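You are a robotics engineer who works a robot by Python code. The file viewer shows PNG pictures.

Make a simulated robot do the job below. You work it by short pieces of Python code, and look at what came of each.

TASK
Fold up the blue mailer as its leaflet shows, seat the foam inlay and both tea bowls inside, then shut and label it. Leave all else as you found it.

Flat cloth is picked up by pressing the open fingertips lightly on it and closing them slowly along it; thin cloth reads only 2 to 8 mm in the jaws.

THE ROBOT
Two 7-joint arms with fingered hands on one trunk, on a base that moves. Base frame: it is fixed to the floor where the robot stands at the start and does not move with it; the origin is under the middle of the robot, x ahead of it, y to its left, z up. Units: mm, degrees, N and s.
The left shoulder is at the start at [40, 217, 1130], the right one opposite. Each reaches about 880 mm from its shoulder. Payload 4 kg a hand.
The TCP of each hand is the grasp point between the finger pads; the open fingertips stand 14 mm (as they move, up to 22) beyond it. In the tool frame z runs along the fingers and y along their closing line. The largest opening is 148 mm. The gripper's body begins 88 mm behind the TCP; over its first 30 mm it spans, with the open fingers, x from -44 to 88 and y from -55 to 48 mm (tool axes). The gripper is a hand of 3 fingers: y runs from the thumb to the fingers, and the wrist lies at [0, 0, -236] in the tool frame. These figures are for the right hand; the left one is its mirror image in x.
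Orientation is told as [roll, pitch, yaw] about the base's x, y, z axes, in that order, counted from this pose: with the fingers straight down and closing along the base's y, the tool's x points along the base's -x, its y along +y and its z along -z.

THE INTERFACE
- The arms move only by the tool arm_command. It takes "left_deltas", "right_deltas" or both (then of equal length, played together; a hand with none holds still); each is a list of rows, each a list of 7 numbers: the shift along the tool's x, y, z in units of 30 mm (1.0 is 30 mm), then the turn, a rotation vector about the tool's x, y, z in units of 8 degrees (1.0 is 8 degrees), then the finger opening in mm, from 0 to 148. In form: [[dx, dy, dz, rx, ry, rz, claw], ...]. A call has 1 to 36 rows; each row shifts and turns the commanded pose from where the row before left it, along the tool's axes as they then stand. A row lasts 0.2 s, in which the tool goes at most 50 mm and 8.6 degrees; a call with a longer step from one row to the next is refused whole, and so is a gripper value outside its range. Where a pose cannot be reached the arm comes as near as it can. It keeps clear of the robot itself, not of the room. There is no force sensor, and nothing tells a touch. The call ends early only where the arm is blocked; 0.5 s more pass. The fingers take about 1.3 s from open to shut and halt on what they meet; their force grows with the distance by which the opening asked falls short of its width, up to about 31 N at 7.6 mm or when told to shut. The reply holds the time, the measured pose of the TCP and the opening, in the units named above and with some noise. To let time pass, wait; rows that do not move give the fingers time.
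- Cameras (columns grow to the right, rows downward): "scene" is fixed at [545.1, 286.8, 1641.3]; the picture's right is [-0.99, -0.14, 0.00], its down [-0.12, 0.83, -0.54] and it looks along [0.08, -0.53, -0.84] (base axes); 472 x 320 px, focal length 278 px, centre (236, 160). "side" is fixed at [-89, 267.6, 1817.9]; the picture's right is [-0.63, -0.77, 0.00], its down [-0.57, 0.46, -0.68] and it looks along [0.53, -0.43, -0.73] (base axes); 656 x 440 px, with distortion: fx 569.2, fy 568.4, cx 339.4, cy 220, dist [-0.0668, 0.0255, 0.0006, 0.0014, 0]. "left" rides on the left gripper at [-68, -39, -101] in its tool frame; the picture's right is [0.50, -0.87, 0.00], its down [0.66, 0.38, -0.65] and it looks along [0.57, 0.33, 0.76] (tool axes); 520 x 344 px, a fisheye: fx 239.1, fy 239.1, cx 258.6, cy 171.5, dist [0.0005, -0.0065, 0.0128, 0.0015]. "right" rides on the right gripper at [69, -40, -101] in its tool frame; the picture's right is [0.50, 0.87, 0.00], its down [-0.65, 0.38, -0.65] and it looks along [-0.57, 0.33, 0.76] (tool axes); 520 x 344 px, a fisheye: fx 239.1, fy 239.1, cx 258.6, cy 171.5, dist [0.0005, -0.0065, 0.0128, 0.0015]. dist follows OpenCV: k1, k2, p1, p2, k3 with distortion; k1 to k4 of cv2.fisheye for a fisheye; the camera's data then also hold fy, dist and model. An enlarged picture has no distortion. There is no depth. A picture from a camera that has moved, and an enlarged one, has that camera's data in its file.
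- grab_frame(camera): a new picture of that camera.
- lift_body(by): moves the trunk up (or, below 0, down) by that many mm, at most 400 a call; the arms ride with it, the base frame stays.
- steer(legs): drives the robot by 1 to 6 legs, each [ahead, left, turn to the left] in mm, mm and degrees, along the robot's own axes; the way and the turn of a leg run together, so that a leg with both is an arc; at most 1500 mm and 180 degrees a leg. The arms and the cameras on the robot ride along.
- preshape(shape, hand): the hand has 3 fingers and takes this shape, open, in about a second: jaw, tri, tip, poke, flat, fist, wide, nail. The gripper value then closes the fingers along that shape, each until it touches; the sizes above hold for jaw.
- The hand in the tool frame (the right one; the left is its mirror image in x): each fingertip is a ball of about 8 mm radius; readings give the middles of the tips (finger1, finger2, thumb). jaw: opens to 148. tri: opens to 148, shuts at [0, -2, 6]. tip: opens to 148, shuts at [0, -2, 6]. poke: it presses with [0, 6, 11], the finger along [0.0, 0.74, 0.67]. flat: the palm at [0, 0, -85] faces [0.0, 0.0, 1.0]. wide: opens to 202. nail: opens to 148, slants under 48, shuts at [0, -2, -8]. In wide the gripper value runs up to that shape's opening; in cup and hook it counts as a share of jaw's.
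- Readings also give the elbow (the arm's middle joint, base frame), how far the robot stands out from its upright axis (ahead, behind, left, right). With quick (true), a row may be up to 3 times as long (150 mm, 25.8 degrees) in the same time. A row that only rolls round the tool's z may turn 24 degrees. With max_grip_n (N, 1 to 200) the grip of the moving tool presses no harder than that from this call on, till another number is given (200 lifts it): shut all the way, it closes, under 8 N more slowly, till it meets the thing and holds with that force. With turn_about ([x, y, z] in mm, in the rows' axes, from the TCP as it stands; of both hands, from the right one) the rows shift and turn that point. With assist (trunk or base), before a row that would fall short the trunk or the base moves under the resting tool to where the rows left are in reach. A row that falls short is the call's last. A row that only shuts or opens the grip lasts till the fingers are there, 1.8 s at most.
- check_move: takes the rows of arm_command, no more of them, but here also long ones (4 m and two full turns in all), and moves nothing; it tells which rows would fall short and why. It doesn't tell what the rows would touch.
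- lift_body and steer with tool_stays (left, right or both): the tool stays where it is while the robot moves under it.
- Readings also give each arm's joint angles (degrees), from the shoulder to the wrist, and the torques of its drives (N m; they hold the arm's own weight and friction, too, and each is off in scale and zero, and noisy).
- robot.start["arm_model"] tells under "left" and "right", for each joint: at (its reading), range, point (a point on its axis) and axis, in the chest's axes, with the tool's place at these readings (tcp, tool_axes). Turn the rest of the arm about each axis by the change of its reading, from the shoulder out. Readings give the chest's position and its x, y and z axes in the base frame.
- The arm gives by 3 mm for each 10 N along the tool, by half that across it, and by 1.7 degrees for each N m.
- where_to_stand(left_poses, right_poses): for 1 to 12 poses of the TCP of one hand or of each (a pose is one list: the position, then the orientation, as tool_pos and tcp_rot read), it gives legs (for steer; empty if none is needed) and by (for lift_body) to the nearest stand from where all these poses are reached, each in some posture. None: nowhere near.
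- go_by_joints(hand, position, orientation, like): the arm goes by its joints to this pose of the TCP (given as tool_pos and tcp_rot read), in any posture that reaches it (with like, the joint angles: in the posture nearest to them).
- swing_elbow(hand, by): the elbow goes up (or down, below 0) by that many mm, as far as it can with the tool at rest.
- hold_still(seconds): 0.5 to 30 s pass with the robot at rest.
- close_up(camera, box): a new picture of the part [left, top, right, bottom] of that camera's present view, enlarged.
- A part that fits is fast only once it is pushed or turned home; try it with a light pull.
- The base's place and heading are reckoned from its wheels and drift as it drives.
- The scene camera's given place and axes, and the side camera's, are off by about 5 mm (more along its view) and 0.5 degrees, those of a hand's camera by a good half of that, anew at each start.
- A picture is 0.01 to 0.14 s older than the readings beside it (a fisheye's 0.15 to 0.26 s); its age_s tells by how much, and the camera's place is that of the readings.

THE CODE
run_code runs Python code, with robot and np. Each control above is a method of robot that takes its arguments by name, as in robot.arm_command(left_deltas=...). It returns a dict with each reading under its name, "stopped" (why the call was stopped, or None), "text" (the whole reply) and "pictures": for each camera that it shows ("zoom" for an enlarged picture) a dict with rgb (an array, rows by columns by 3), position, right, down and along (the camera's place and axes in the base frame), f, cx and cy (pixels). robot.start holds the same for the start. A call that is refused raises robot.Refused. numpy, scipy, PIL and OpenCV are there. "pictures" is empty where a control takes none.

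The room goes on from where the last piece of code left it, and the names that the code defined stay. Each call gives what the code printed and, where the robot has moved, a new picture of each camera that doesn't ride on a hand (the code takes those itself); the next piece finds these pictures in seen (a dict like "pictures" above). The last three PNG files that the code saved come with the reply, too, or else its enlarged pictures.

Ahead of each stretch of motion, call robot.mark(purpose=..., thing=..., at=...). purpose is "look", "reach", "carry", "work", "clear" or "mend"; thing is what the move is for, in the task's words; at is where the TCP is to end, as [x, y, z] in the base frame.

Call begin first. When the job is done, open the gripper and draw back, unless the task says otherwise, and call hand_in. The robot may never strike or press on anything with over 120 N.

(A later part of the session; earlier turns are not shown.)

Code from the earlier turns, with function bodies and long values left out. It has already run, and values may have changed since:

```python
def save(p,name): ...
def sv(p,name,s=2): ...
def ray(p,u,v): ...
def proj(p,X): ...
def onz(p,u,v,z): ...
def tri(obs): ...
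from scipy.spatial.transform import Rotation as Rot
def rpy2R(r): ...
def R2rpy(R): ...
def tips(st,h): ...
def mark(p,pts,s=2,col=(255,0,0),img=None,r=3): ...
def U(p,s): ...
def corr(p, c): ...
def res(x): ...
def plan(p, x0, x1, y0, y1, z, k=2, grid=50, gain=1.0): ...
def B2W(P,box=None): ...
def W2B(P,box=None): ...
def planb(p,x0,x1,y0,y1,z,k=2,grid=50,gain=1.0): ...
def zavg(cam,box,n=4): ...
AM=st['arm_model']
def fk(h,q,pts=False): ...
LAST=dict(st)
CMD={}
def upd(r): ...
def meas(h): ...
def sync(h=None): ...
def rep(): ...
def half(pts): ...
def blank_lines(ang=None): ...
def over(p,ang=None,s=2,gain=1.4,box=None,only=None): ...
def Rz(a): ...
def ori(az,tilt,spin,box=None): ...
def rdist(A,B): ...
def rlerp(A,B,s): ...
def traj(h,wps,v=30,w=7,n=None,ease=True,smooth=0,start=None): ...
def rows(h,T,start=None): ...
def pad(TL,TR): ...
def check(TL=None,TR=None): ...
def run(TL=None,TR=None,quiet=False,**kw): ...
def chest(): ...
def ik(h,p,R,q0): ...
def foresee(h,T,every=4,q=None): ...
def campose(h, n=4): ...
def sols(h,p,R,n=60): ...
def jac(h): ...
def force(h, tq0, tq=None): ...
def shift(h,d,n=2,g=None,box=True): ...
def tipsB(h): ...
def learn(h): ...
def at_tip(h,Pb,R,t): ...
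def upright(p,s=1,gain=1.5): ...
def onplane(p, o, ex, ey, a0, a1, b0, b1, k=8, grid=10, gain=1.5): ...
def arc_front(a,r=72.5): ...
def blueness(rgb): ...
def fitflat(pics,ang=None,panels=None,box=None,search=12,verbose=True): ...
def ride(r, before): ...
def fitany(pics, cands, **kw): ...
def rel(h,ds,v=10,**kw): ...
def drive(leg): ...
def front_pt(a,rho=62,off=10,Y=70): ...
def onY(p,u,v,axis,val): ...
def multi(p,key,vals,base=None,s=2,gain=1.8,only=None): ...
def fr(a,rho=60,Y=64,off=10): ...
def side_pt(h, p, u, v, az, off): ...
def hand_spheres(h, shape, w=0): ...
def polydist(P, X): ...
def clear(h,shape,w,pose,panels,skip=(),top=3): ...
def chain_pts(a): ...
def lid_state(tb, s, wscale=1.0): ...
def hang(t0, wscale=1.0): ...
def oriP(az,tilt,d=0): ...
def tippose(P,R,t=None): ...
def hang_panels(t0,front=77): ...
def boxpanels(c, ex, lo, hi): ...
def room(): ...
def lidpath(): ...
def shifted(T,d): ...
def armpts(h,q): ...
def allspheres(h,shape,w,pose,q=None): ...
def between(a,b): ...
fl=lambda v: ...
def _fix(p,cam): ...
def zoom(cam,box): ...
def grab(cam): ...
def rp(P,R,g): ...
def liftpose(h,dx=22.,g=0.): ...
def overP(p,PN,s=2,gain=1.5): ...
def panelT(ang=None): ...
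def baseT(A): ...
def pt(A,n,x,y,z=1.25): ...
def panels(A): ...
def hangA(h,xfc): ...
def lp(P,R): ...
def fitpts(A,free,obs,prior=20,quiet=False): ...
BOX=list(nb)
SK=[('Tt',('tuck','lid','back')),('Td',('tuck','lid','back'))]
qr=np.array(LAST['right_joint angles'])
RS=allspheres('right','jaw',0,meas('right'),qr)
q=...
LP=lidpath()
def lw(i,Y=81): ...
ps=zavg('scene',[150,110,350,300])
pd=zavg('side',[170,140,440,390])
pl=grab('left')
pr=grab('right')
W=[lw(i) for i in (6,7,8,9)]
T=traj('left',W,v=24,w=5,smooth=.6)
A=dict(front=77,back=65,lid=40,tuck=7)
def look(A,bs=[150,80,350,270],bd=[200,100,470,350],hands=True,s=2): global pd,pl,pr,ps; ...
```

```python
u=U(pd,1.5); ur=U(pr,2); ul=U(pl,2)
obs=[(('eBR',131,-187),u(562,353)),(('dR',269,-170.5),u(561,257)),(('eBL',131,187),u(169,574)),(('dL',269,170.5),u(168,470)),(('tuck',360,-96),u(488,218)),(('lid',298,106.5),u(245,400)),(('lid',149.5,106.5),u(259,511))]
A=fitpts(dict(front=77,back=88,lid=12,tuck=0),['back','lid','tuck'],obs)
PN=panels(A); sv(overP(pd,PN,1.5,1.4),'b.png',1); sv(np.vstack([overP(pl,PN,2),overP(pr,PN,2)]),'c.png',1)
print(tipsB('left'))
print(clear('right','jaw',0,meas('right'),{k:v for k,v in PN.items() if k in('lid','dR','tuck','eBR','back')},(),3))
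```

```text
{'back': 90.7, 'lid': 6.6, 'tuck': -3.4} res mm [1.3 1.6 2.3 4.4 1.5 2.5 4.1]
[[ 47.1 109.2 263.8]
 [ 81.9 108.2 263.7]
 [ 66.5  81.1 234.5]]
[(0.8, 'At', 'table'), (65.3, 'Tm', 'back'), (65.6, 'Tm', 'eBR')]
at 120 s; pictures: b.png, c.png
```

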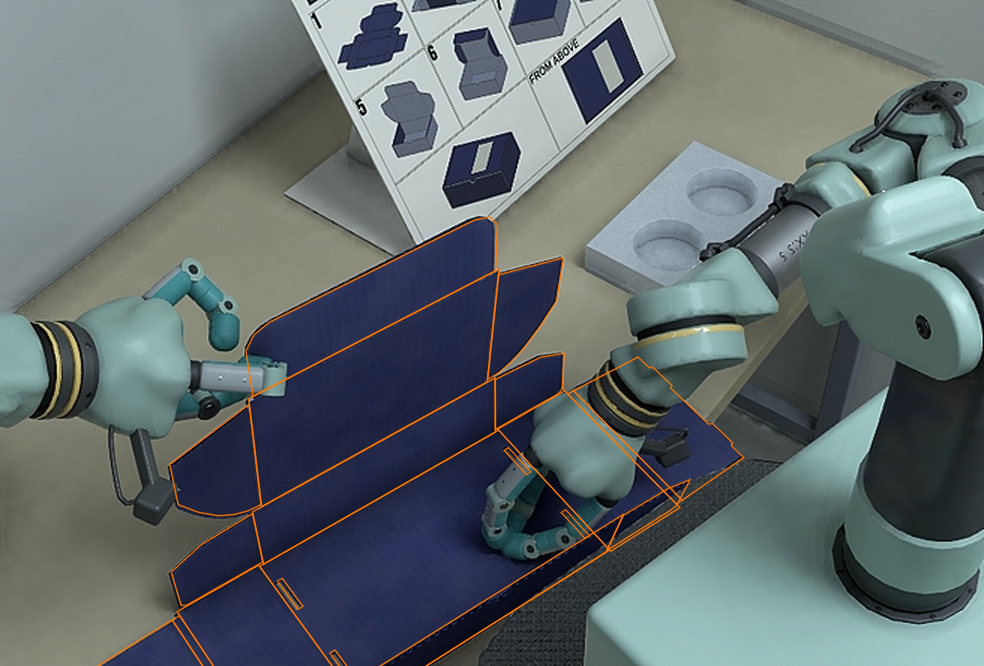

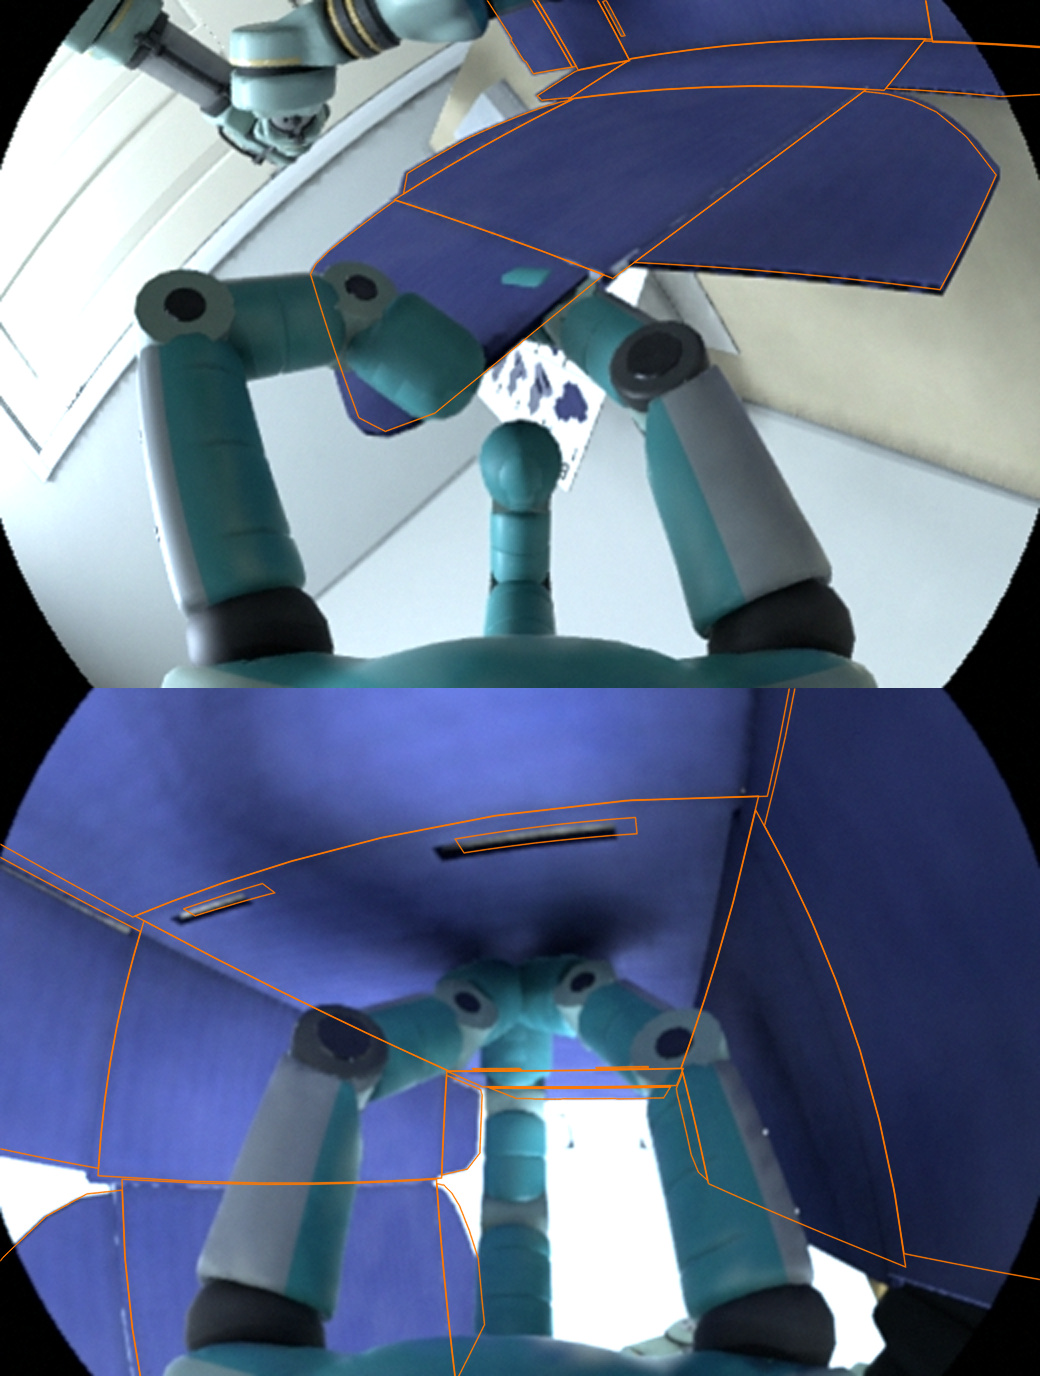

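```python
def arcpose(th,r=236,Y=82,az=90,tl=57):
    P=[76.5+r*np.cos(np.radians(th)),Y,1.25+r*np.sin(np.radians(th))]
    return P,oriP(az,tl,0 if az>=90 else 90-az)
qr=np.array(LAST['right_joint angles']); RS=allspheres('right','jaw',0,meas('right'),qr)
q=np.array(LAST['left_joint angles'])
for b,az,tl in((95,90,56),(100,88,54),(105,87,52),(110,85,49),(114,84,46),(118,83,44),(122,82,42)):
    A=dict(front=77,back=b,lid=6.5,tuck=0); PN=panels(A)
    P,R=arcpose(b+2,236,82,az,tl); pose=tippose(P,R); q,e,el=ik('left',pose[0],R,q)
    X=W2B(RS[0]); dm=min((round(float((polydist(PN[k],X)-RS[1]).min()),1),k,RS[2][int((polydist(PN[k],X)-RS[1]).argmin())]) for k in('lid','dR','tuck','eBR','back'))
    print(b,np.round(P),q.round(0),round(e,1),clear('left','poke',0,pose,PN,SK,3),dm)
```

```text
95 [ 48.  82. 235.] [ 90.  55. -82. 109. -65.  66. 112.] 0.0 [(-4.3, 'Bd', 'tuck'), (2.9, 'Tm', 'lid'), (7.4, 'Td', 'dL')] (56.7, 'dR', 'wrist')
100 [ 27.  82. 232.] [ 92.  56. -83. 112. -66.  67. 115.] 0.0 [(-8.7, 'Bd', 'tuck'), (3.8, 'Tm', 'lid'), (8.0, 'Td', 'dL')] (41.4, 'dR', 'wrist')
105 [  8.  82. 227.] [ 93.  58. -84. 116. -68.  66. 118.] 0.0 [(-7.6, 'Bd', 'tuck'), (4.6, 'Tm', 'lid'), (8.7, 'Td', 'dL')] (26.5, 'dR', 'wrist')
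110 [-12.  82. 220.] [ 95.  58. -86. 120. -70.  68. 122.] 0.0 [(-7.6, 'Bd', 'tuck'), (6.1, 'Tm', 'lid'), (9.8, 'Td', 'dL')] (10.1, 'dR', 'wrist')
114 [-27.  82. 213.] [ 96.  58. -87. 123. -73.  68. 126.] 0.0 [(-7.9, 'Bd', 'tuck'), (7.6, 'Tm', 'lid'), (10.9, 'Td', 'dL')] (-2.3, 'dR', 'wrist')
118 [-41.  82. 206.] [ 97.  58. -88. 126. -75.  68. 129.] 0.0 [(-4.0, 'Bd', 'tuck'), (8.6, 'Tm', 'lid'), (11.7, 'Td', 'dL')] (-12.9, 'dR', 'wrist')
122 [-55.  82. 197.] [ 98.  58. -89. 129. -77.  68. 132.] 0.0 [(0.1, 'Bd', 'tuck'), (9.6, 'Tm', 'lid'), (12.5, 'Td', 'dL')] (-19.4, 'dR', 'wrist')
at 120 s; pictures: none, as the robot has not moved
```

```python
def RyB(a): return Rz(BOX[2])@Rot.from_euler('y',a,degrees=True).as_matrix()@Rz(-BOX[2])
def arcpose(th,r=238,Y=86,tl=63,rot=None,az=90):
    P=[76.5+r*np.cos(np.radians(th)),Y,1.25+r*np.sin(np.radians(th))]
    return P,RyB(-(th-92 if rot is None else rot))@oriP(az,tl)
q=np.array(LAST['left_joint angles'])
for b in (95,100,105,108,100,90,80,70,60,50,40):
    A=dict(front=77,back=b,lid=6.5 if b>85 else 0,tuck=0); PN=panels(A)
    th=b+(2 if b>85 else -2.3)
    P,R=arcpose(th,rot=(th-92)*.6); pose=tippose(P,R); q,e,el=ik('left',pose[0],R,q)
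    print(b,np.round(P),q.round(0),round(e,1),clear('left','poke',0,pose,PN,SK,3))
```

```text
95 [ 47.  86. 237.] [ 84.  58. -79. 109. -60.  61. 105.] 0.0 [(1.8, 'Bd', 'tuck'), (3.5, 'Tm', 'lid'), (6.7, 'Td', 'dL')]
100 [ 27.  86. 234.] [ 83.  61. -78. 115. -61.  57. 106.] 0.0 [(1.1, 'Bd', 'tuck'), (3.3, 'Tm', 'lid'), (6.6, 'Td', 'dL')]
105 [  7.  86. 229.] [ 82.  64. -78. 121. -62.  53. 107.] 0.0 [(0.5, 'Bd', 'tuck'), (3.2, 'Tm', 'lid'), (6.5, 'Td', 'dL')]
108 [ -5.  86. 225.] [ 82.  66. -78. 124. -63.  50. 108.] 0.0 [(0.1, 'Bd', 'tuck'), (3.1, 'Tm', 'lid'), (6.4, 'Td', 'dL')]
100 [ 27.  86. 234.] [ 83.  61. -78. 115. -61.  57. 106.] 0.1 [(1.1, 'Bd', 'tuck'), (3.3, 'Tm', 'lid'), (6.6, 'Td', 'dL')]
90 [ 68.  86. 239.] [ 85.  55. -79. 103. -59.  66. 103.] 0.0 [(2.5, 'Bd', 'tuck'), (3.7, 'Tm', 'lid'), (6.8, 'Td', 'dL')]
80 [127.  86. 234.] [ 87.  45. -82.  83. -57.  79.  97.] 0.0 [(3.9, 'Tm', 'lid'), (4.7, 'Tm', 'tuck'), (7.1, 'Td', 'dL')]
70 [167.  86. 221.] [ 88.  37. -85.  66. -57.  89.  90.] 0.0 [(4.4, 'Tm', 'lid'), (5.1, 'Tm', 'tuck'), (7.5, 'Td', 'dL')]
60 [204.  86. 202.] [ 88.  27. -90.  43. -59. 105.  79.] 0.0 [(4.8, 'Tm', 'lid'), (5.5, 'Tm', 'tuck'), (7.9, 'Td', 'dL')]
50 [237.  86. 177.] [ 88.  18. -92.  14. -57. 124.  66.] 16.4 [(5.3, 'Tm', 'lid'), (5.9, 'Tm', 'tuck'), (8.4, 'Td', 'dL')]
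40 [265.  86. 147.] [ 88.  18. -92.  14. -57. 124.  66.] 51.6 [(5.8, 'Tm', 'lid'), (6.3, 'Tm', 'tuck'), (8.9, 'Td', 'dL')]
at 120 s; pictures: none, as the robot has not moved
```

```python
def arcw(th):
    P,R=arcpose(th,rot=max(0,(th-92)*.6),az=90+max(0,(85-th)*.35),tl=62); return lp(P,R)
T=traj('left',[arcw(t) for t in (97,102,107,110.5)],v=16,w=5,smooth=.5)
robot.mark(purpose='work',thing='mailer back wall',at=fl(T[-1][0]))
run(T)
look(dict(front=77,back=108,lid=6))
```

```text
left box [ -6.   91.2 225.7] err [-0.5  0.6  0.1] [ 0.1 -0.   0. ] w 0.4 q [ 82.  66. -78. 126. -65.  50. 110.] tq [11.16, 1.38, 6.37, 0.2, 0.5, 0.05, 0.0]
right box [-22.6 -58.6  15.4] err [ 2.2 -0.4  5.9] [ 0.4 -0.8 -0.1] w 0.0 q [  71.   42.  -95.  137. -150.   68.  130.] tq [9.38, 2.33, 1.33, 0.31, 0.32, 0.96, -0.01]
t 122.0 stopped None
at 122 s; pictures: scene, side, a.png, b.png, c.png
```

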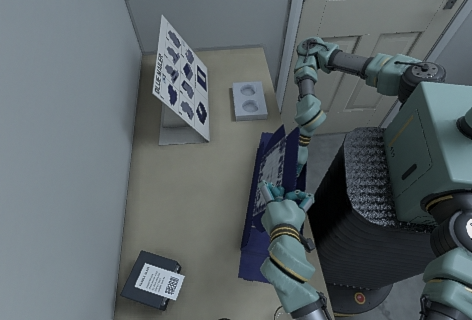

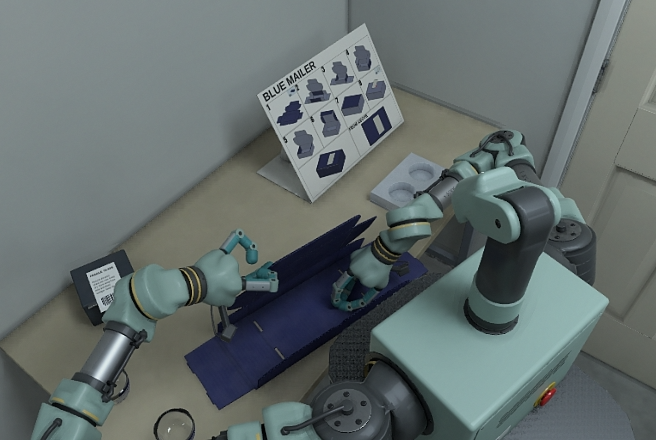

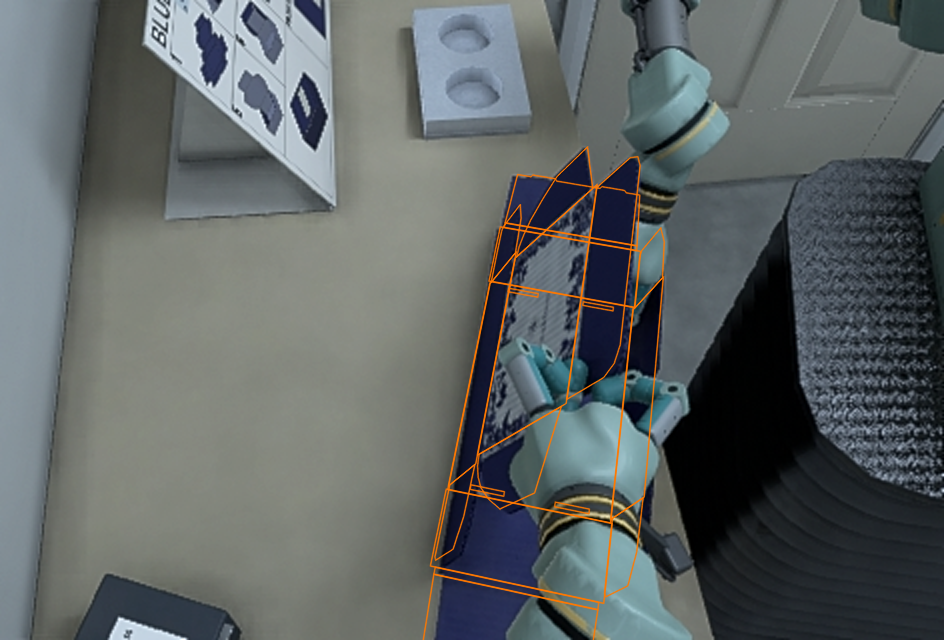

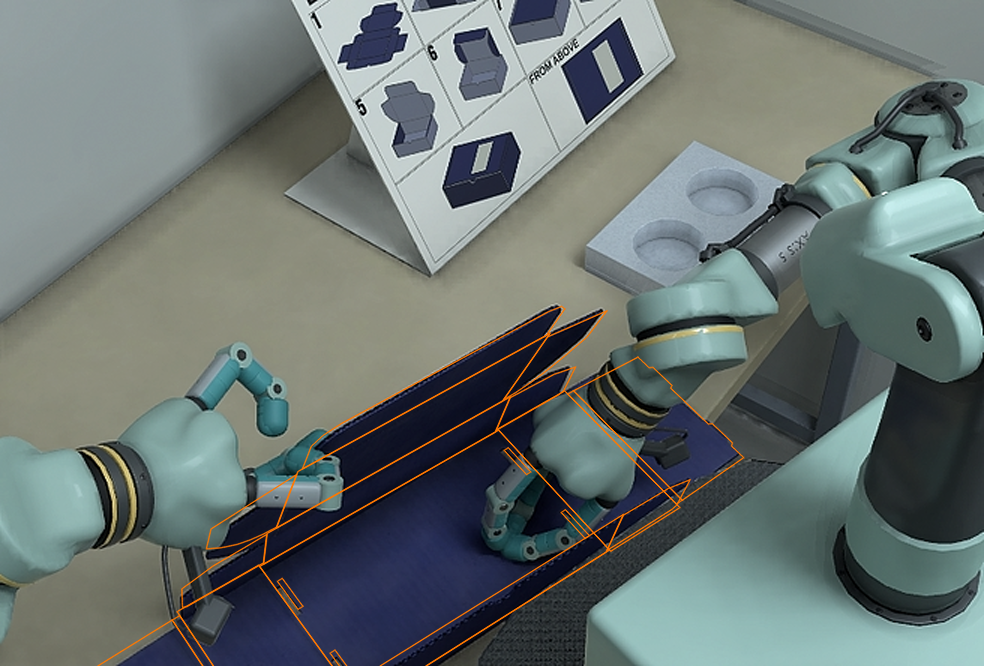

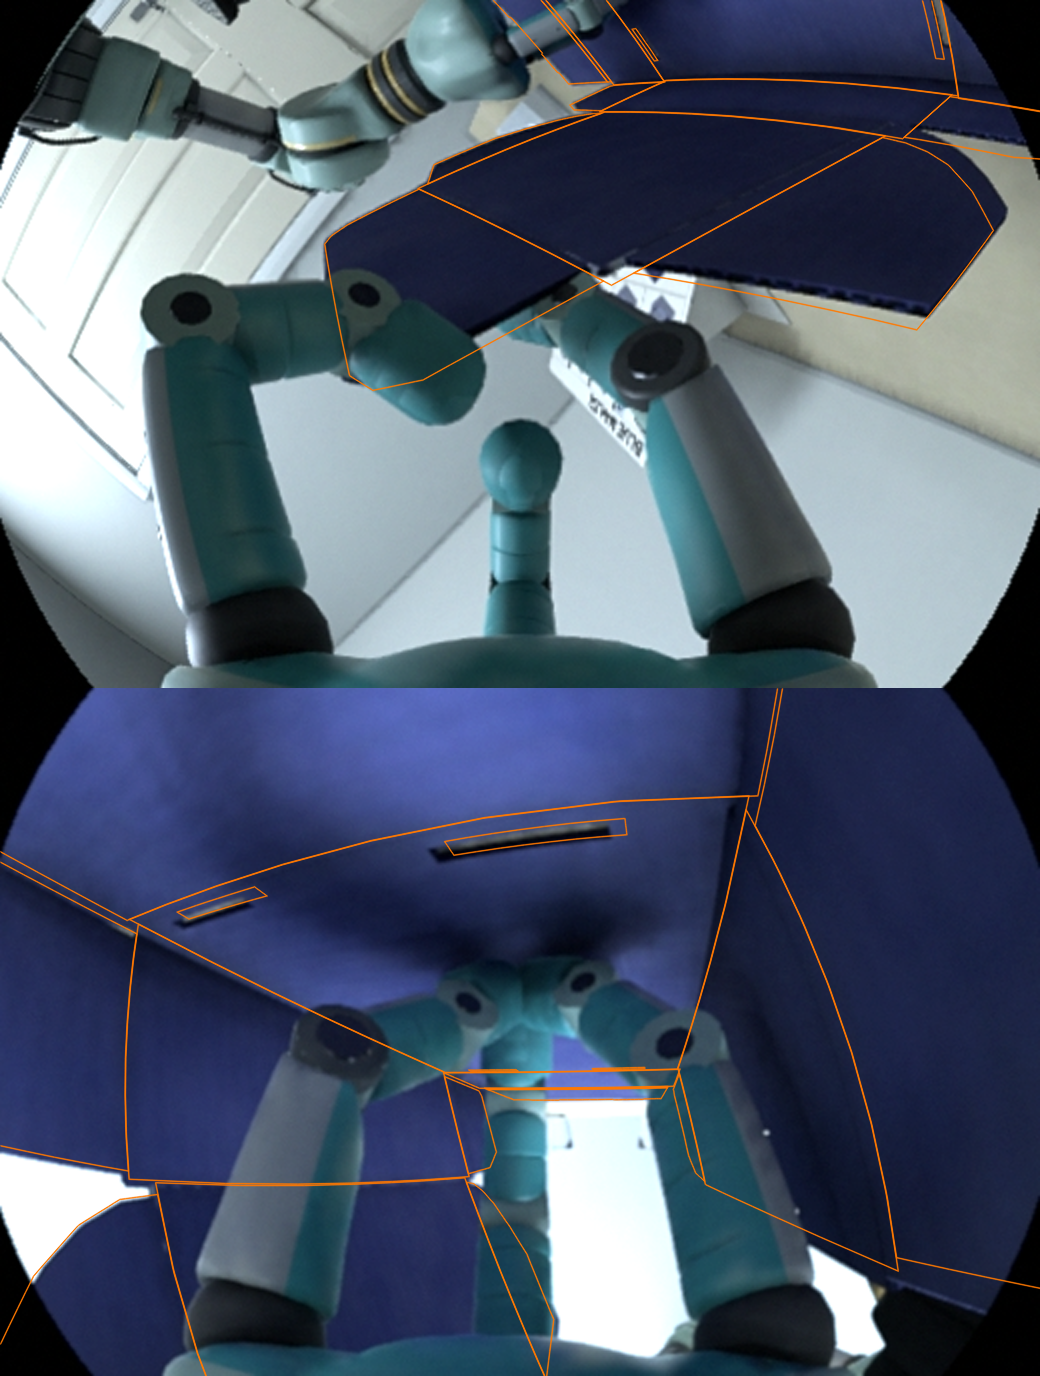

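```python
def arcw(th,Y=83,r=238):
    P,R=arcpose(th,r=r,Y=Y,rot=max(0,(th-92)*.6),az=90+max(0,(85-th)*.35),tl=61); return lp(P,R)
T=traj('left',[arcw(t) for t in (104,96,88,80,72,64)],v=26,w=5,smooth=.5)
print(check(T))
robot.mark(purpose='work',thing='mailer back wall',at=fl(T[-1][0]))
run(T)
look(dict(front=77,back=66,lid=0))
```

```text
every row is in reach
left fingertips at the last pose, as now bent (base frame): [[642.0, -16.0, 1043.0], [675.0, -15.0, 1044.0], [660.0, -44.0, 1017.0]]
left box [182.1  87.6 219.2] err [ 0.1 -0.   2.5] [ 0.2  0.2 -0.1] w 0.4 q [ 86.  43. -81.  81. -62.  68.  99.] tq [18.09, 0.01, 7.05, 0.07, 0.56, 0.1, 0.02]
right box [-21.7 -58.3  15.2] err [ 3.1 -0.2  5.7] [ 0.4 -0.8 -0.1] w 0.0 q [  71.   42.  -95.  137. -150.   68.  131.] tq [9.23, 2.5, 1.64, 1.36, 0.67, 0.88, -0.03]
t 124.4 stopped None
at 124 s; pictures: scene, side, a.png, b.png, c.png
```

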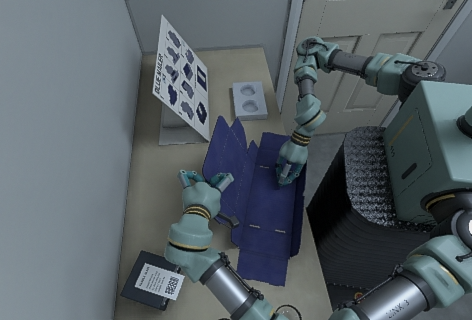

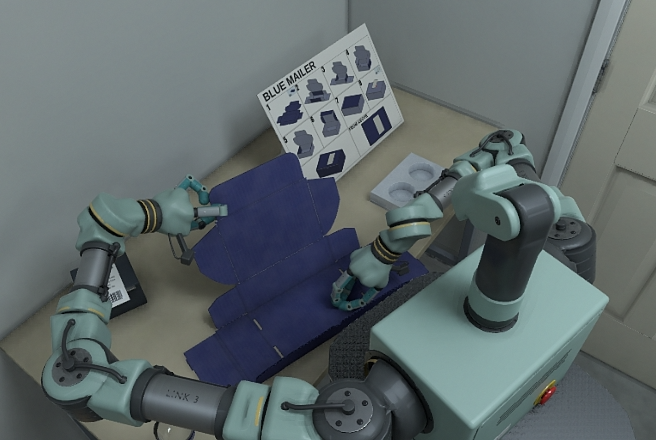

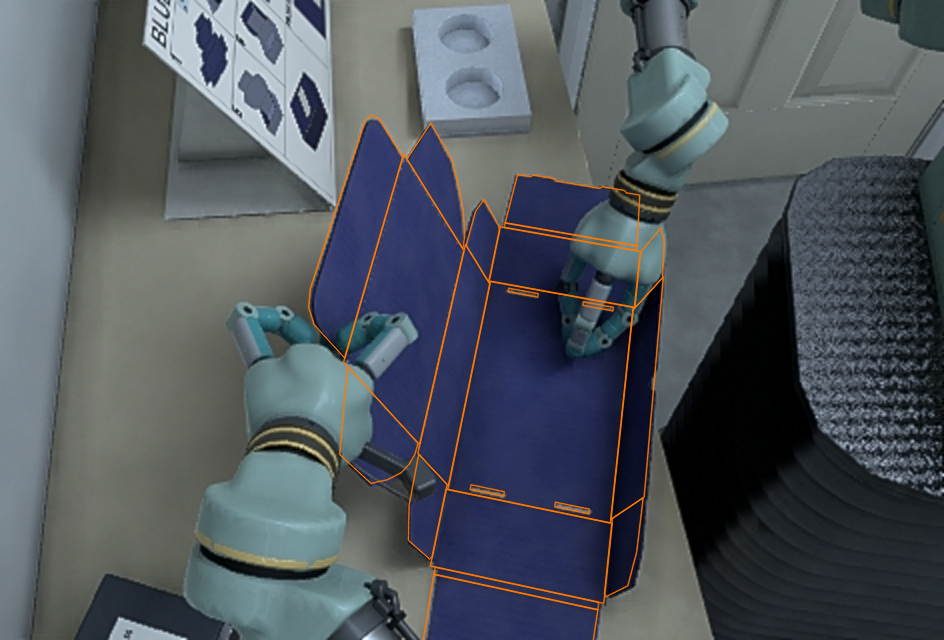

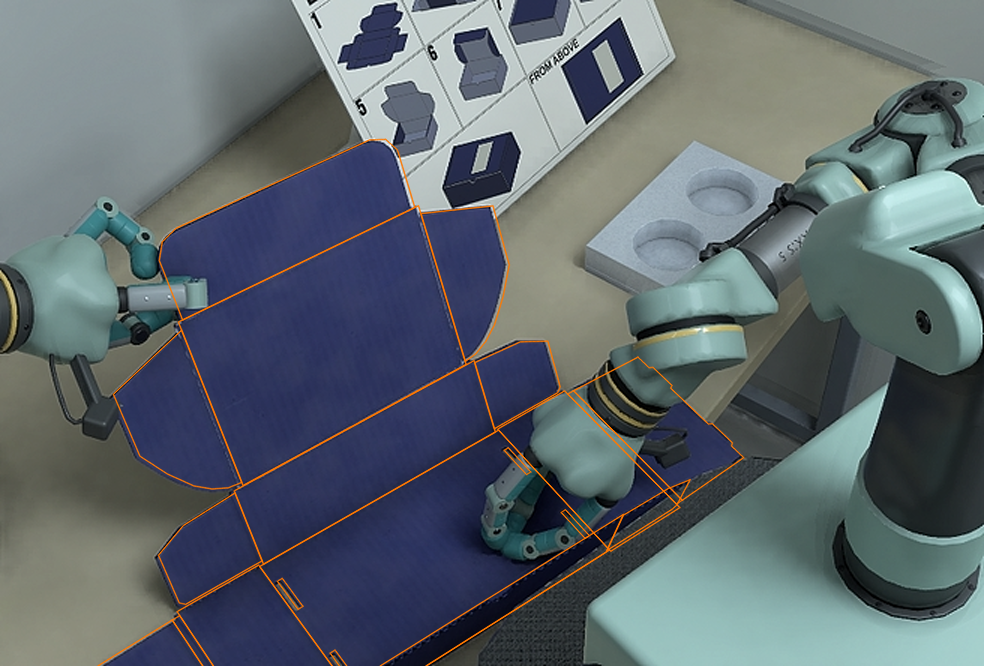

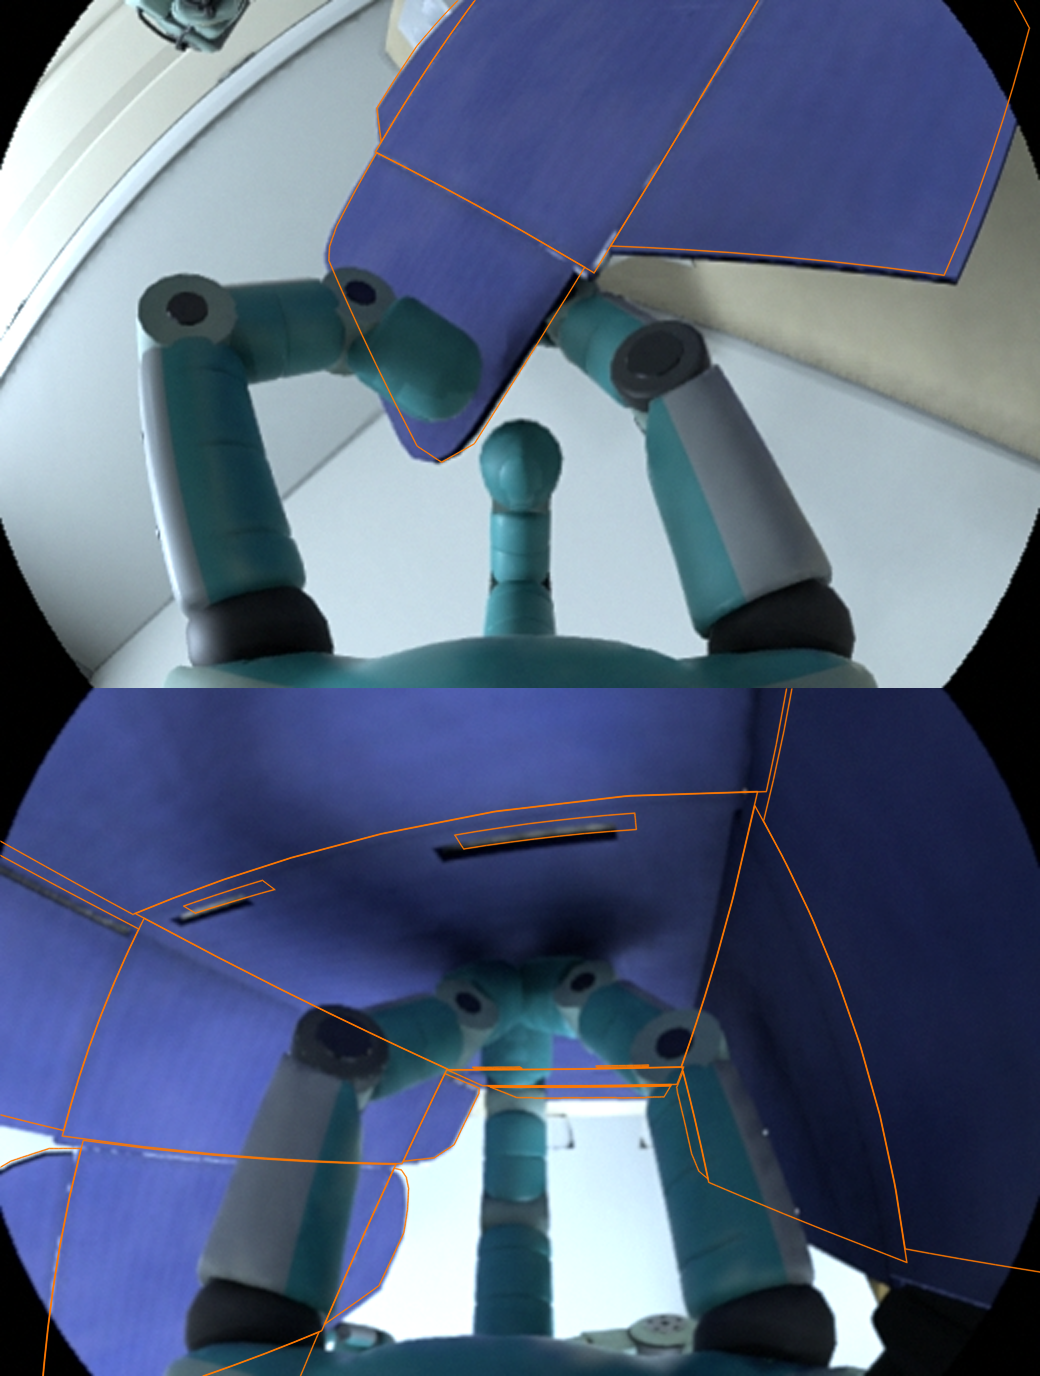

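```python
def tipsat(h,pose,w):
    C,r_,tg=hand_spheres(h,'jaw',w); X=W2B(pose[0]+C@pose[1].T); return {t:X[i].round(0) for i,t in enumerate(tg) if t.endswith('t') and len(t)==2 or t=='cam'}
Rpin=ori(0,0,120); Ppin=np.array([14,-235,16.])
print(tipsat('right',(B2W(Ppin),Rpin),84))
for sp in (120,):
  for b in (120,135,147,152):
    PN=panels(dict(front=77,back=b,lid=2)); 
    print(sp,b,clear('right','jaw',84,(B2W(Ppin),ori(0,0,sp)),{k:v for k,v in PN.items() if k in('lid','dR','tuck','eBR','back','eFR')},(),4))
p0,R0=meas('right')
W=[(B2W([-20,-66,34]),R0,None,12),(B2W([-2,-150,52]),rlerp(R0,Rpin,.5),40),(B2W([14,-235,36]),Rpin,84),(B2W([14,-235,20]),Rpin,84,10)]
TR=traj('right',W,v=30,w=8,smooth=.8); print(len(TR),check(None,TR))
PN=panels(dict(front=77,back=55))
for p,R,g in TR: print(W2B(p).round(0),round(g),clear('right','jaw',g,(p,R),PN,(),3))
qpin=foresee('right',TR)
```

```text
{'Tt': array([  57., -210.,   10.]), 'At': array([  14., -285.,   10.]), 'Bt': array([ -29., -210.,   10.]), 'cam': array([  66., -265.,  136.])}
120 120 [(2.0, 'Tt', 'table'), (9.9, 'Tm', 'eBR'), (27.4, 'body', 'dR'), (40.4, 'Bm', 'eFR')]
120 135 [(2.0, 'Tt', 'table'), (11.8, 'Td', 'eBR'), (29.4, 'Bp', 'dR'), (40.4, 'Bm', 'eFR')]
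120 147 [(2.0, 'Tt', 'table'), (12.3, 'Td', 'eBR'), (22.7, 'Bm', 'dR'), (40.4, 'Bm', 'eFR')]
120 152 [(2.0, 'Tt', 'table'), (12.7, 'Td', 'eBR'), (21.9, 'Bm', 'dR'), (40.4, 'Bm', 'eFR')]
16 every row is in reach
right fingertips at the last pose, as now bent (base frame): [[471.0, -358.0, 816.0], [468.0, -348.0, 816.0], [477.0, -350.0, 817.0]]
[-24. -60.  13.] 0 [(-3.8, 'At', 'base'), (-1.3, 'At', 'table'), (3.4, 'Ap', 'front')]
[-22. -62.  22.] 0 [(4.5, 'At', 'base'), (6.6, 'Ap', 'front'), (7.0, 'At', 'table')]
[-20. -68.  31.] 0 [(11.5, 'Ap', 'front'), (12.2, 'Ap', 'eFR'), (14.1, 'At', 'base')]
[-17. -80.  37.] 7 [(17.0, 'Am', 'eFR'), (17.0, 'Am', 'front'), (17.8, 'At', 'base')]
[-13. -97.  41.] 15 [(19.9, 'At', 'base'), (22.4, 'At', 'table'), (23.1, 'Am', 'eFR')]
[ -10. -113.   44.] 22 [(22.2, 'At', 'sR'), (22.3, 'At', 'base'), (24.7, 'At', 'table')]
[  -7. -129.   47.] 30 [(24.8, 'At', 'sR'), (27.3, 'At', 'table'), (32.1, 'At', 'base')]
[  -3. -145.   50.] 38 [(27.1, 'At', 'sR'), (29.6, 'At', 'table'), (36.6, 'At', 'aR')]
[   0. -162.   50.] 46 [(26.5, 'At', 'sR'), (26.9, 'At', 'aR'), (28.4, 'At', 'bR')]
[   3. -178.   47.] 55 [(23.9, 'At', 'bR'), (25.5, 'At', 'aR'), (26.4, 'At', 'table')]
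[   6. -194.   44.] 63 [(21.8, 'At', 'bR'), (24.3, 'At', 'table'), (27.5, 'Tt', 'sR')]
[   9. -211.   41.] 72 [(20.4, 'At', 'bR'), (22.9, 'At', 'table'), (24.5, 'Tt', 'aR')]
[  12. -226.   37.] 80 [(19.7, 'At', 'bR'), (21.6, 'At', 'table'), (21.7, 'Tt', 'aR')]
[  14. -234.   31.] 84 [(14.0, 'Tt', 'bR'), (16.4, 'At', 'table'), (16.8, 'Bt', 'aR')]
[  14. -235.   23.] 84 [(6.9, 'Tt', 'bR'), (9.4, 'Tt', 'table'), (11.2, 'Tt', 'aR')]
[  14. -235.   20.] 84 [(3.5, 'Tt', 'bR'), (6.0, 'Tt', 'table'), (8.6, 'Tt', 'aR')]
0 [  71.   43.  -96.  136. -148.   67.  130.] 0.1 [ 390. -575. 1036.]
4 [  83.   47. -100.  134. -130.   64.  108.] 0.1 [ 387. -595. 1093.]
8 [  98.   47. -112.  128. -111.   68.   65.] 0.0 [ 386. -598. 1160.]
12 [ 106.   45. -124.  125. -114.   75.   33.] 0.0 [ 389. -589. 1192.]
15 [ 105.   44. -126.  125. -117.   74.   31.] 0.0 [ 392. -586. 1186.]
at 124 s; pictures: scene, side
```

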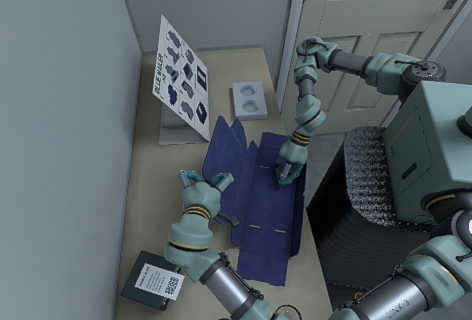

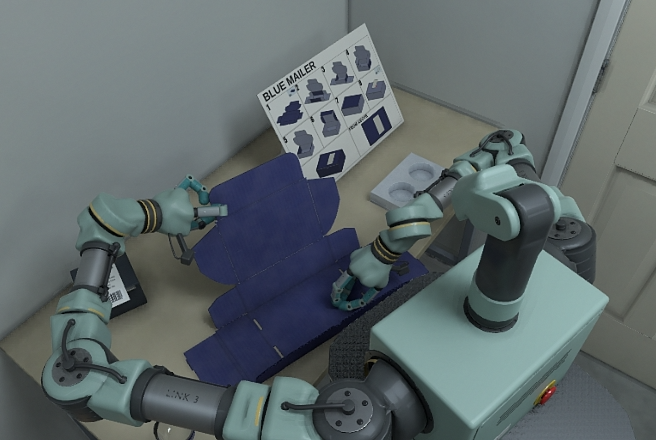

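```python
TL=traj('left',[arcw(57,82),arcw(50,82)],v=22,w=5,smooth=.4); print(len(TL),check(TL))
hold=[(CMD['right'][0],CMD['right'][1],0.)]
p0,R0=meas('right')
W=[(B2W([-21,-60,26]),R0,None,12),(B2W([-17,-75,40]),rlerp(R0,Rpin,.08),5),(B2W([-2,-150,50]),rlerp(R0,Rpin,.5),42),(B2W([14,-235,36]),Rpin,84),(B2W([14,-235,23]),Rpin,84,10)]
TR=traj('right',W,v=30,w=8,smooth=.7)
robot.mark(purpose='work',thing='mailer back wall',at=fl(TL[-1][0]))
run(TL,None,quiet=True)
robot.mark(purpose='reach',thing='mailer right side panel',at=fl(TR[-1][0]))
run(None,TR)
print(tipsB('right'))
look(dict(front=77,back=52,lid=0))
```

```text
5 every row is in reach
left fingertips at the last pose, as now bent (base frame): [[687.0, -23.0, 1012.0], [721.0, -17.0, 1012.0], [709.0, -48.0, 985.0]]
left box [229.2  87.6 187.4] err [-1.   1.1  2.3] [ 0.1  0.  -0.1] w 0.4 q [ 83.  38. -81.  72. -62.  66.  98.] tq [19.71, 0.83, 7.16, 0.5, 0.68, 0.15, -0.03]
right box [  15.7 -235.1   22.7] err [ 1.6 -0.2 -0.3] [ 0.3 -0.3 -0.1] w 83.7 q [ 104.   46. -123.  126. -118.   77.   31.] tq [13.91, -0.52, 5.73, 0.29, 0.0, -0.03, -0.06]
t 129.3 stopped None
[[  15.9 -284.7   15.7]
 [ -27.3 -209.8   16.8]
 [  59.  -209.9   17.2]]
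at 129 s; pictures: scene, side, a.png, b.png, c.png
```

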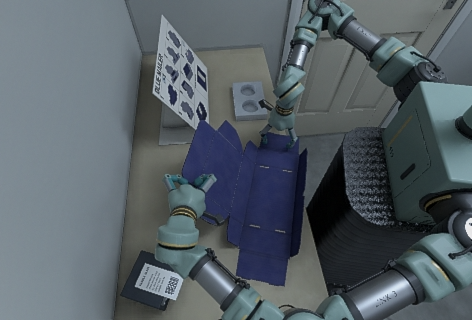

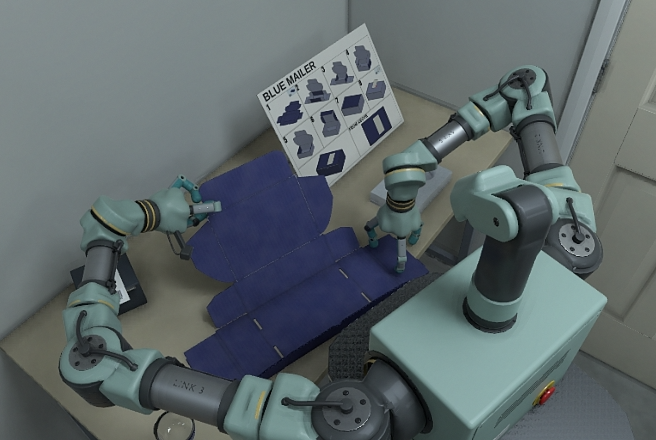

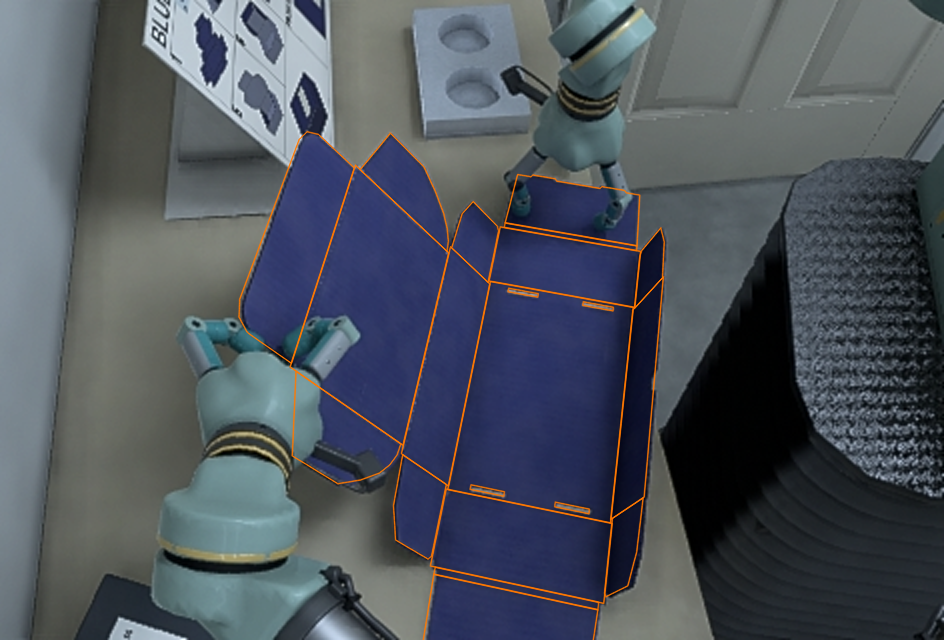

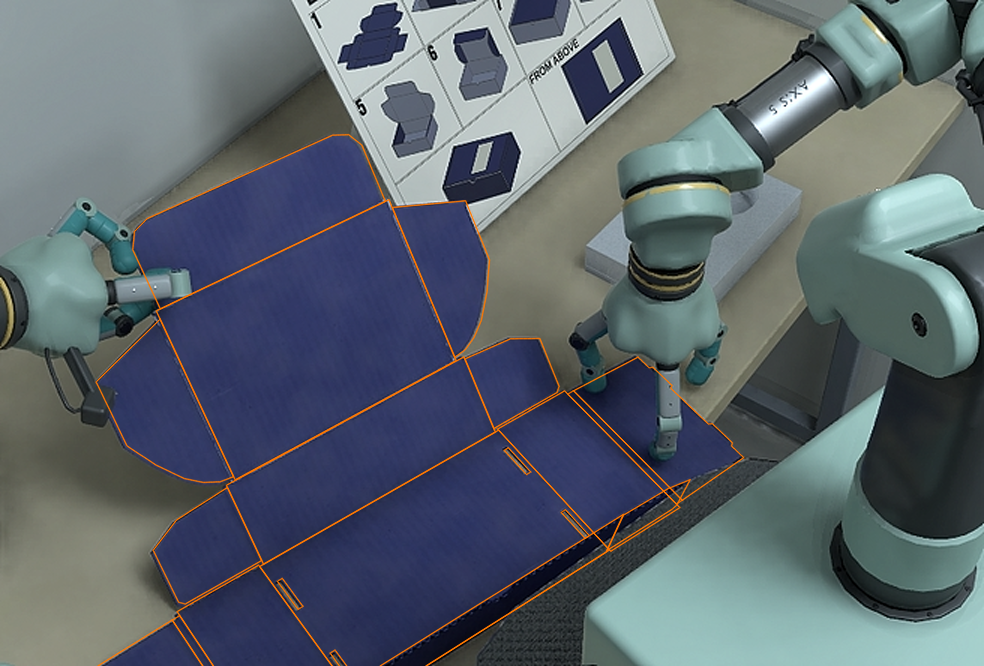

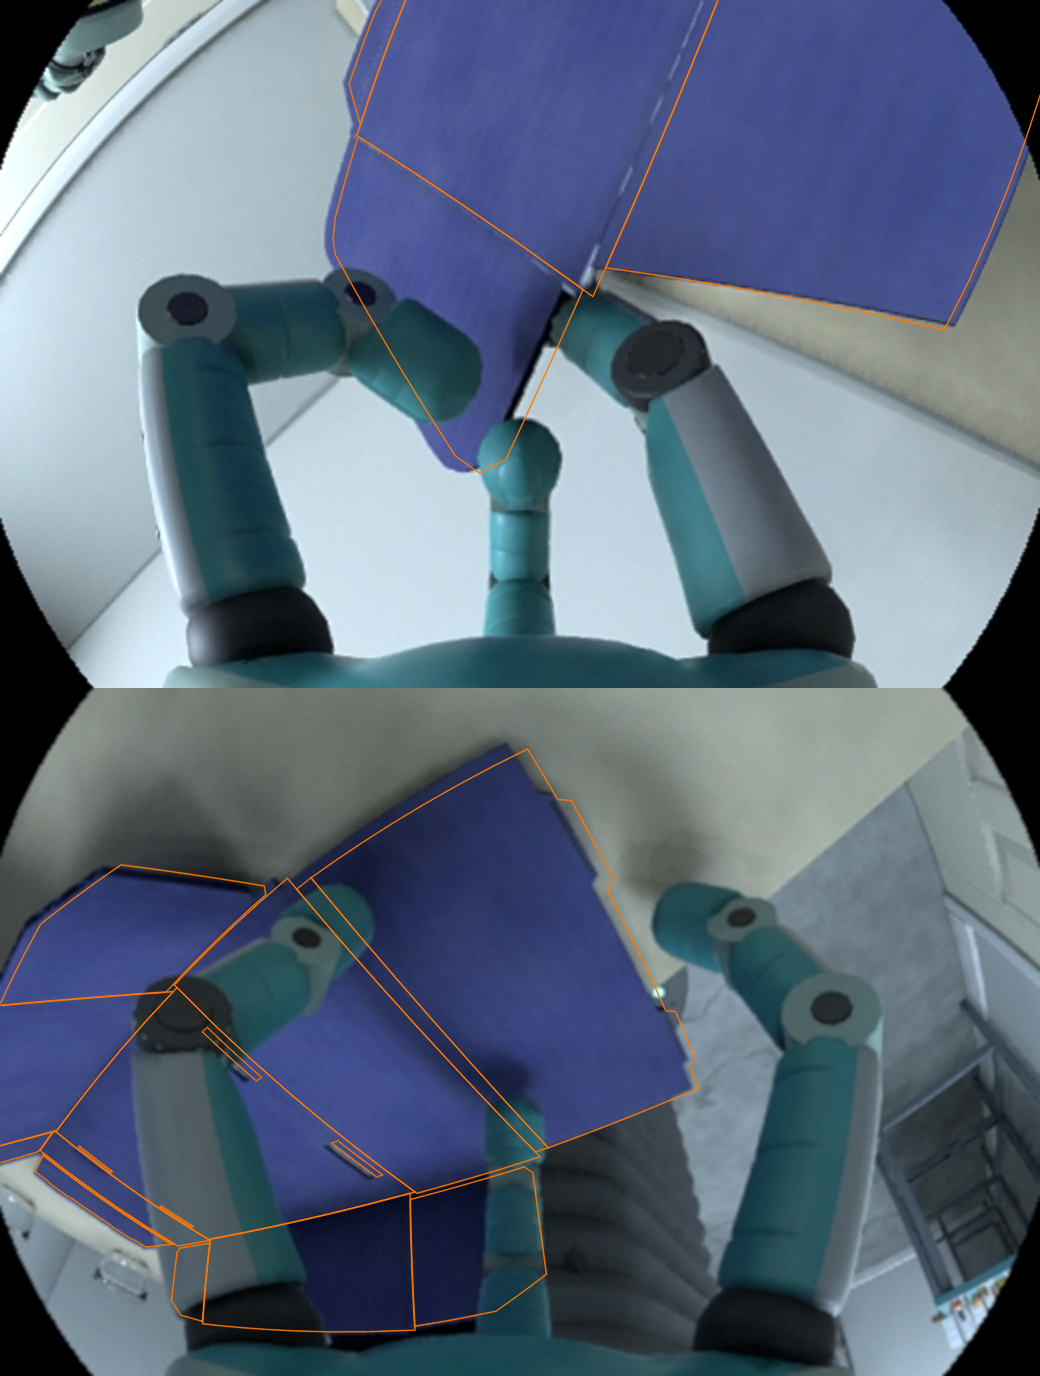

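```python
def arc2(th,Y=82,r=238):
    P=[76.5+r*np.cos(np.radians(th)),Y,1.25+r*np.sin(np.radians(th))]
    az=np.interp(th,[50,85,100,145],[102,90,88,66]); tl=np.interp(th,[100,145],[61,48])
    return P,oriP(az,tl,0)
q=np.array(LAST['left_joint angles']); qr=np.array(LAST['right_joint angles']); RS=allspheres('right','jaw',84,meas('right'),qr)
for b in (60,75,90,100,110,120,130,138,143):
    PN=panels(dict(front=77,back=b,lid=6 if b>85 else 2,y=-3)); th=b+(2 if b>85 else -1)
    P,R=arc2(th); pose=tippose(P,R); q,e,el=ik('left',pose[0],R,q)
    S=allspheres('left','poke',0,pose,q)
    print(b,np.round(P),q.round(0),round(e,1),el.round(0),clear('left','poke',0,pose,PN,SK,3),'tuck minx',B2W(PN['tuck']).min(0).round(0),'hand minx',(S[0][:-8,0]-S[1][:-8]).min().round(0))
print(AM['left']['range'])
```

```text
60 [199.  82. 205.] [ 85.  41. -81.  77. -62.  68.  98.] 0.0 [ 413.  300. 1106.] [(3.1, 'Tm', 'lid'), (3.7, 'Tm', 'tuck'), (7.2, 'Tm', 'dL')] tuck minx [ 648. -234.  998.] hand minx 576.0
75 [142.  82. 230.] [ 86.  47. -81.  88. -62.  69. 101.] 0.0 [ 391.  328. 1117.] [(3.9, 'Tm', 'lid'), (4.1, 'Tm', 'tuck'), (7.9, 'Td', 'dL')] tuck minx [ 595. -230. 1018.] hand minx 530.0
90 [ 68.  82. 239.] [ 87.  54. -80. 103. -61.  67. 104.] 0.0 [ 358.  360. 1120.] [(2.2, 'Bt', 'tuck'), (3.4, 'Tm', 'lid'), (7.0, 'Td', 'dL')] tuck minx [ 521. -225. 1024.] hand minx 466.0
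100 [ 27.  82. 234.] [ 86.  58. -80. 111. -61.  65. 107.] 0.0 [ 339.  376. 1119.] [(-1.5, 'Bd', 'tuck'), (3.3, 'Tm', 'lid'), (6.9, 'Td', 'dL')] tuck minx [ 472. -223. 1018.] hand minx 430.0
110 [-13.  82. 222.] [ 87.  59. -81. 117. -63.  67. 106.] 0.0 [ 330.  382. 1122.] [(-2.0, 'Bd', 'tuck'), (4.6, 'Tm', 'lid'), (7.7, 'Td', 'dL')] tuck minx [ 424. -221. 1005.] hand minx 401.0
120 [-50.  82. 203.] [ 87.  61. -83. 122. -65.  68. 105.] 0.0 [ 324.  387. 1121.] [(0.7, 'Bd', 'tuck'), (5.5, 'Tm', 'lid'), (8.1, 'Td', 'dL')] tuck minx [ 381. -218.  987.] hand minx 369.0
130 [-83.  82. 178.] [ 86.  61. -85. 127. -69.  69. 104.] 0.0 [ 321.  388. 1117.] [(5.8, 'Tm', 'lid'), (6.2, 'Tm', 'tuck'), (8.0, 'Td', 'dL')] tuck minx [ 342. -217.  962.] hand minx 339.0
138 [-106.   82.  154.] [ 85.  61. -87. 130. -72.  69. 103.] 0.0 [ 322.  388. 1112.] [(5.7, 'Tm', 'lid'), (6.5, 'Tm', 'tuck'), (7.7, 'Td', 'dL')] tuck minx [ 315. -215.  939.] hand minx 318.0
143 [-118.   82.  138.] [ 84.  60. -89. 132. -75.  69. 103.] 0.0 [ 324.  386. 1108.] [(5.5, 'Tm', 'lid'), (6.5, 'Tm', 'tuck'), (7.3, 'Td', 'dL')] tuck minx [ 301. -215.  924.] hand minx 306.0
[[-66.0, 170.0], [-23.0, 147.0], [-147.0, 147.0], [2.0, 144.0], [-164.0, 164.0], [-164.0, 164.0], [-172.0, 172.0]]
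at 129 s; pictures: none, as the robot has not moved
```

```python
tq0R=list(LAST['right_joint torques'])
TR=traj('right',[(B2W([13,-234,2]),Rpin,84)],n=4)
robot.mark(purpose='work',thing='mailer right side panel',at=fl(B2W([14,-235,15])))
run(None,TR); print(force('right',tq0R),tipsB('right'))
TL=traj('left',[lp(*arc2(t,83)) for t in (58,66,74,82,90,98,106,114,122,130,137)],v=26,w=5,smooth=.5); print(len(TL),check(TL))
robot.mark(purpose='work',thing='mailer back wall',at=fl(TL[-1][0]))
run(TL)
look(dict(front=77,back=135,lid=6))
```

```text
left box [228.9  87.6 187.5] err [-1.3  1.1  2.4] [ 0.  0. -0.] w 0.4 q [ 83.  38. -81.  71. -62.  66.  98.] tq [19.64, 0.07, 6.97, 0.26, 0.68, 0.22, -0.01]
right box [  15.2 -233.6   14.1] err [ 2.2  0.3 12.1] [ 1.  -0.4 -0.3] w 82.4 q [ 102.   46. -123.  125. -118.   76.   31.] tq [4.23, -1.84, -0.51, -0.11, -0.42, -0.4, -0.11]
t 130.6 stopped None
[-2.2 -1.5 28.5] [[  15.2 -283.1    6.4]
 [ -28.1 -208.8   10.2]
 [  58.3 -209.1    9.3]]
16 every row is in reach
left fingertips at the last pose, as now bent (base frame): [[376.0, 1.0, 997.0], [406.0, -11.0, 997.0], [382.0, -27.0, 965.0]]
left box [-93.5  88.7 168.5] err [0.8 1.7 2.5] [-0.1  0.   0.1] w 0.4 q [ 86.  61. -86. 129. -70.  69. 104.] tq [12.08, 0.03, 6.27, -0.08, 0.53, 0.15, 0.01]
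right box [  15.  -234.1   14.6] err [ 2.  -0.2 12.6] [1.4 0.4 0.4] w 83.6 q [ 102.   46. -122.  124. -117.   76.   28.] tq [4.09, -2.16, -0.29, 0.59, -0.49, -0.84, 0.31]
t 135.2 stopped None
at 135 s; pictures: scene, side, a.png, b.png, c.png
```

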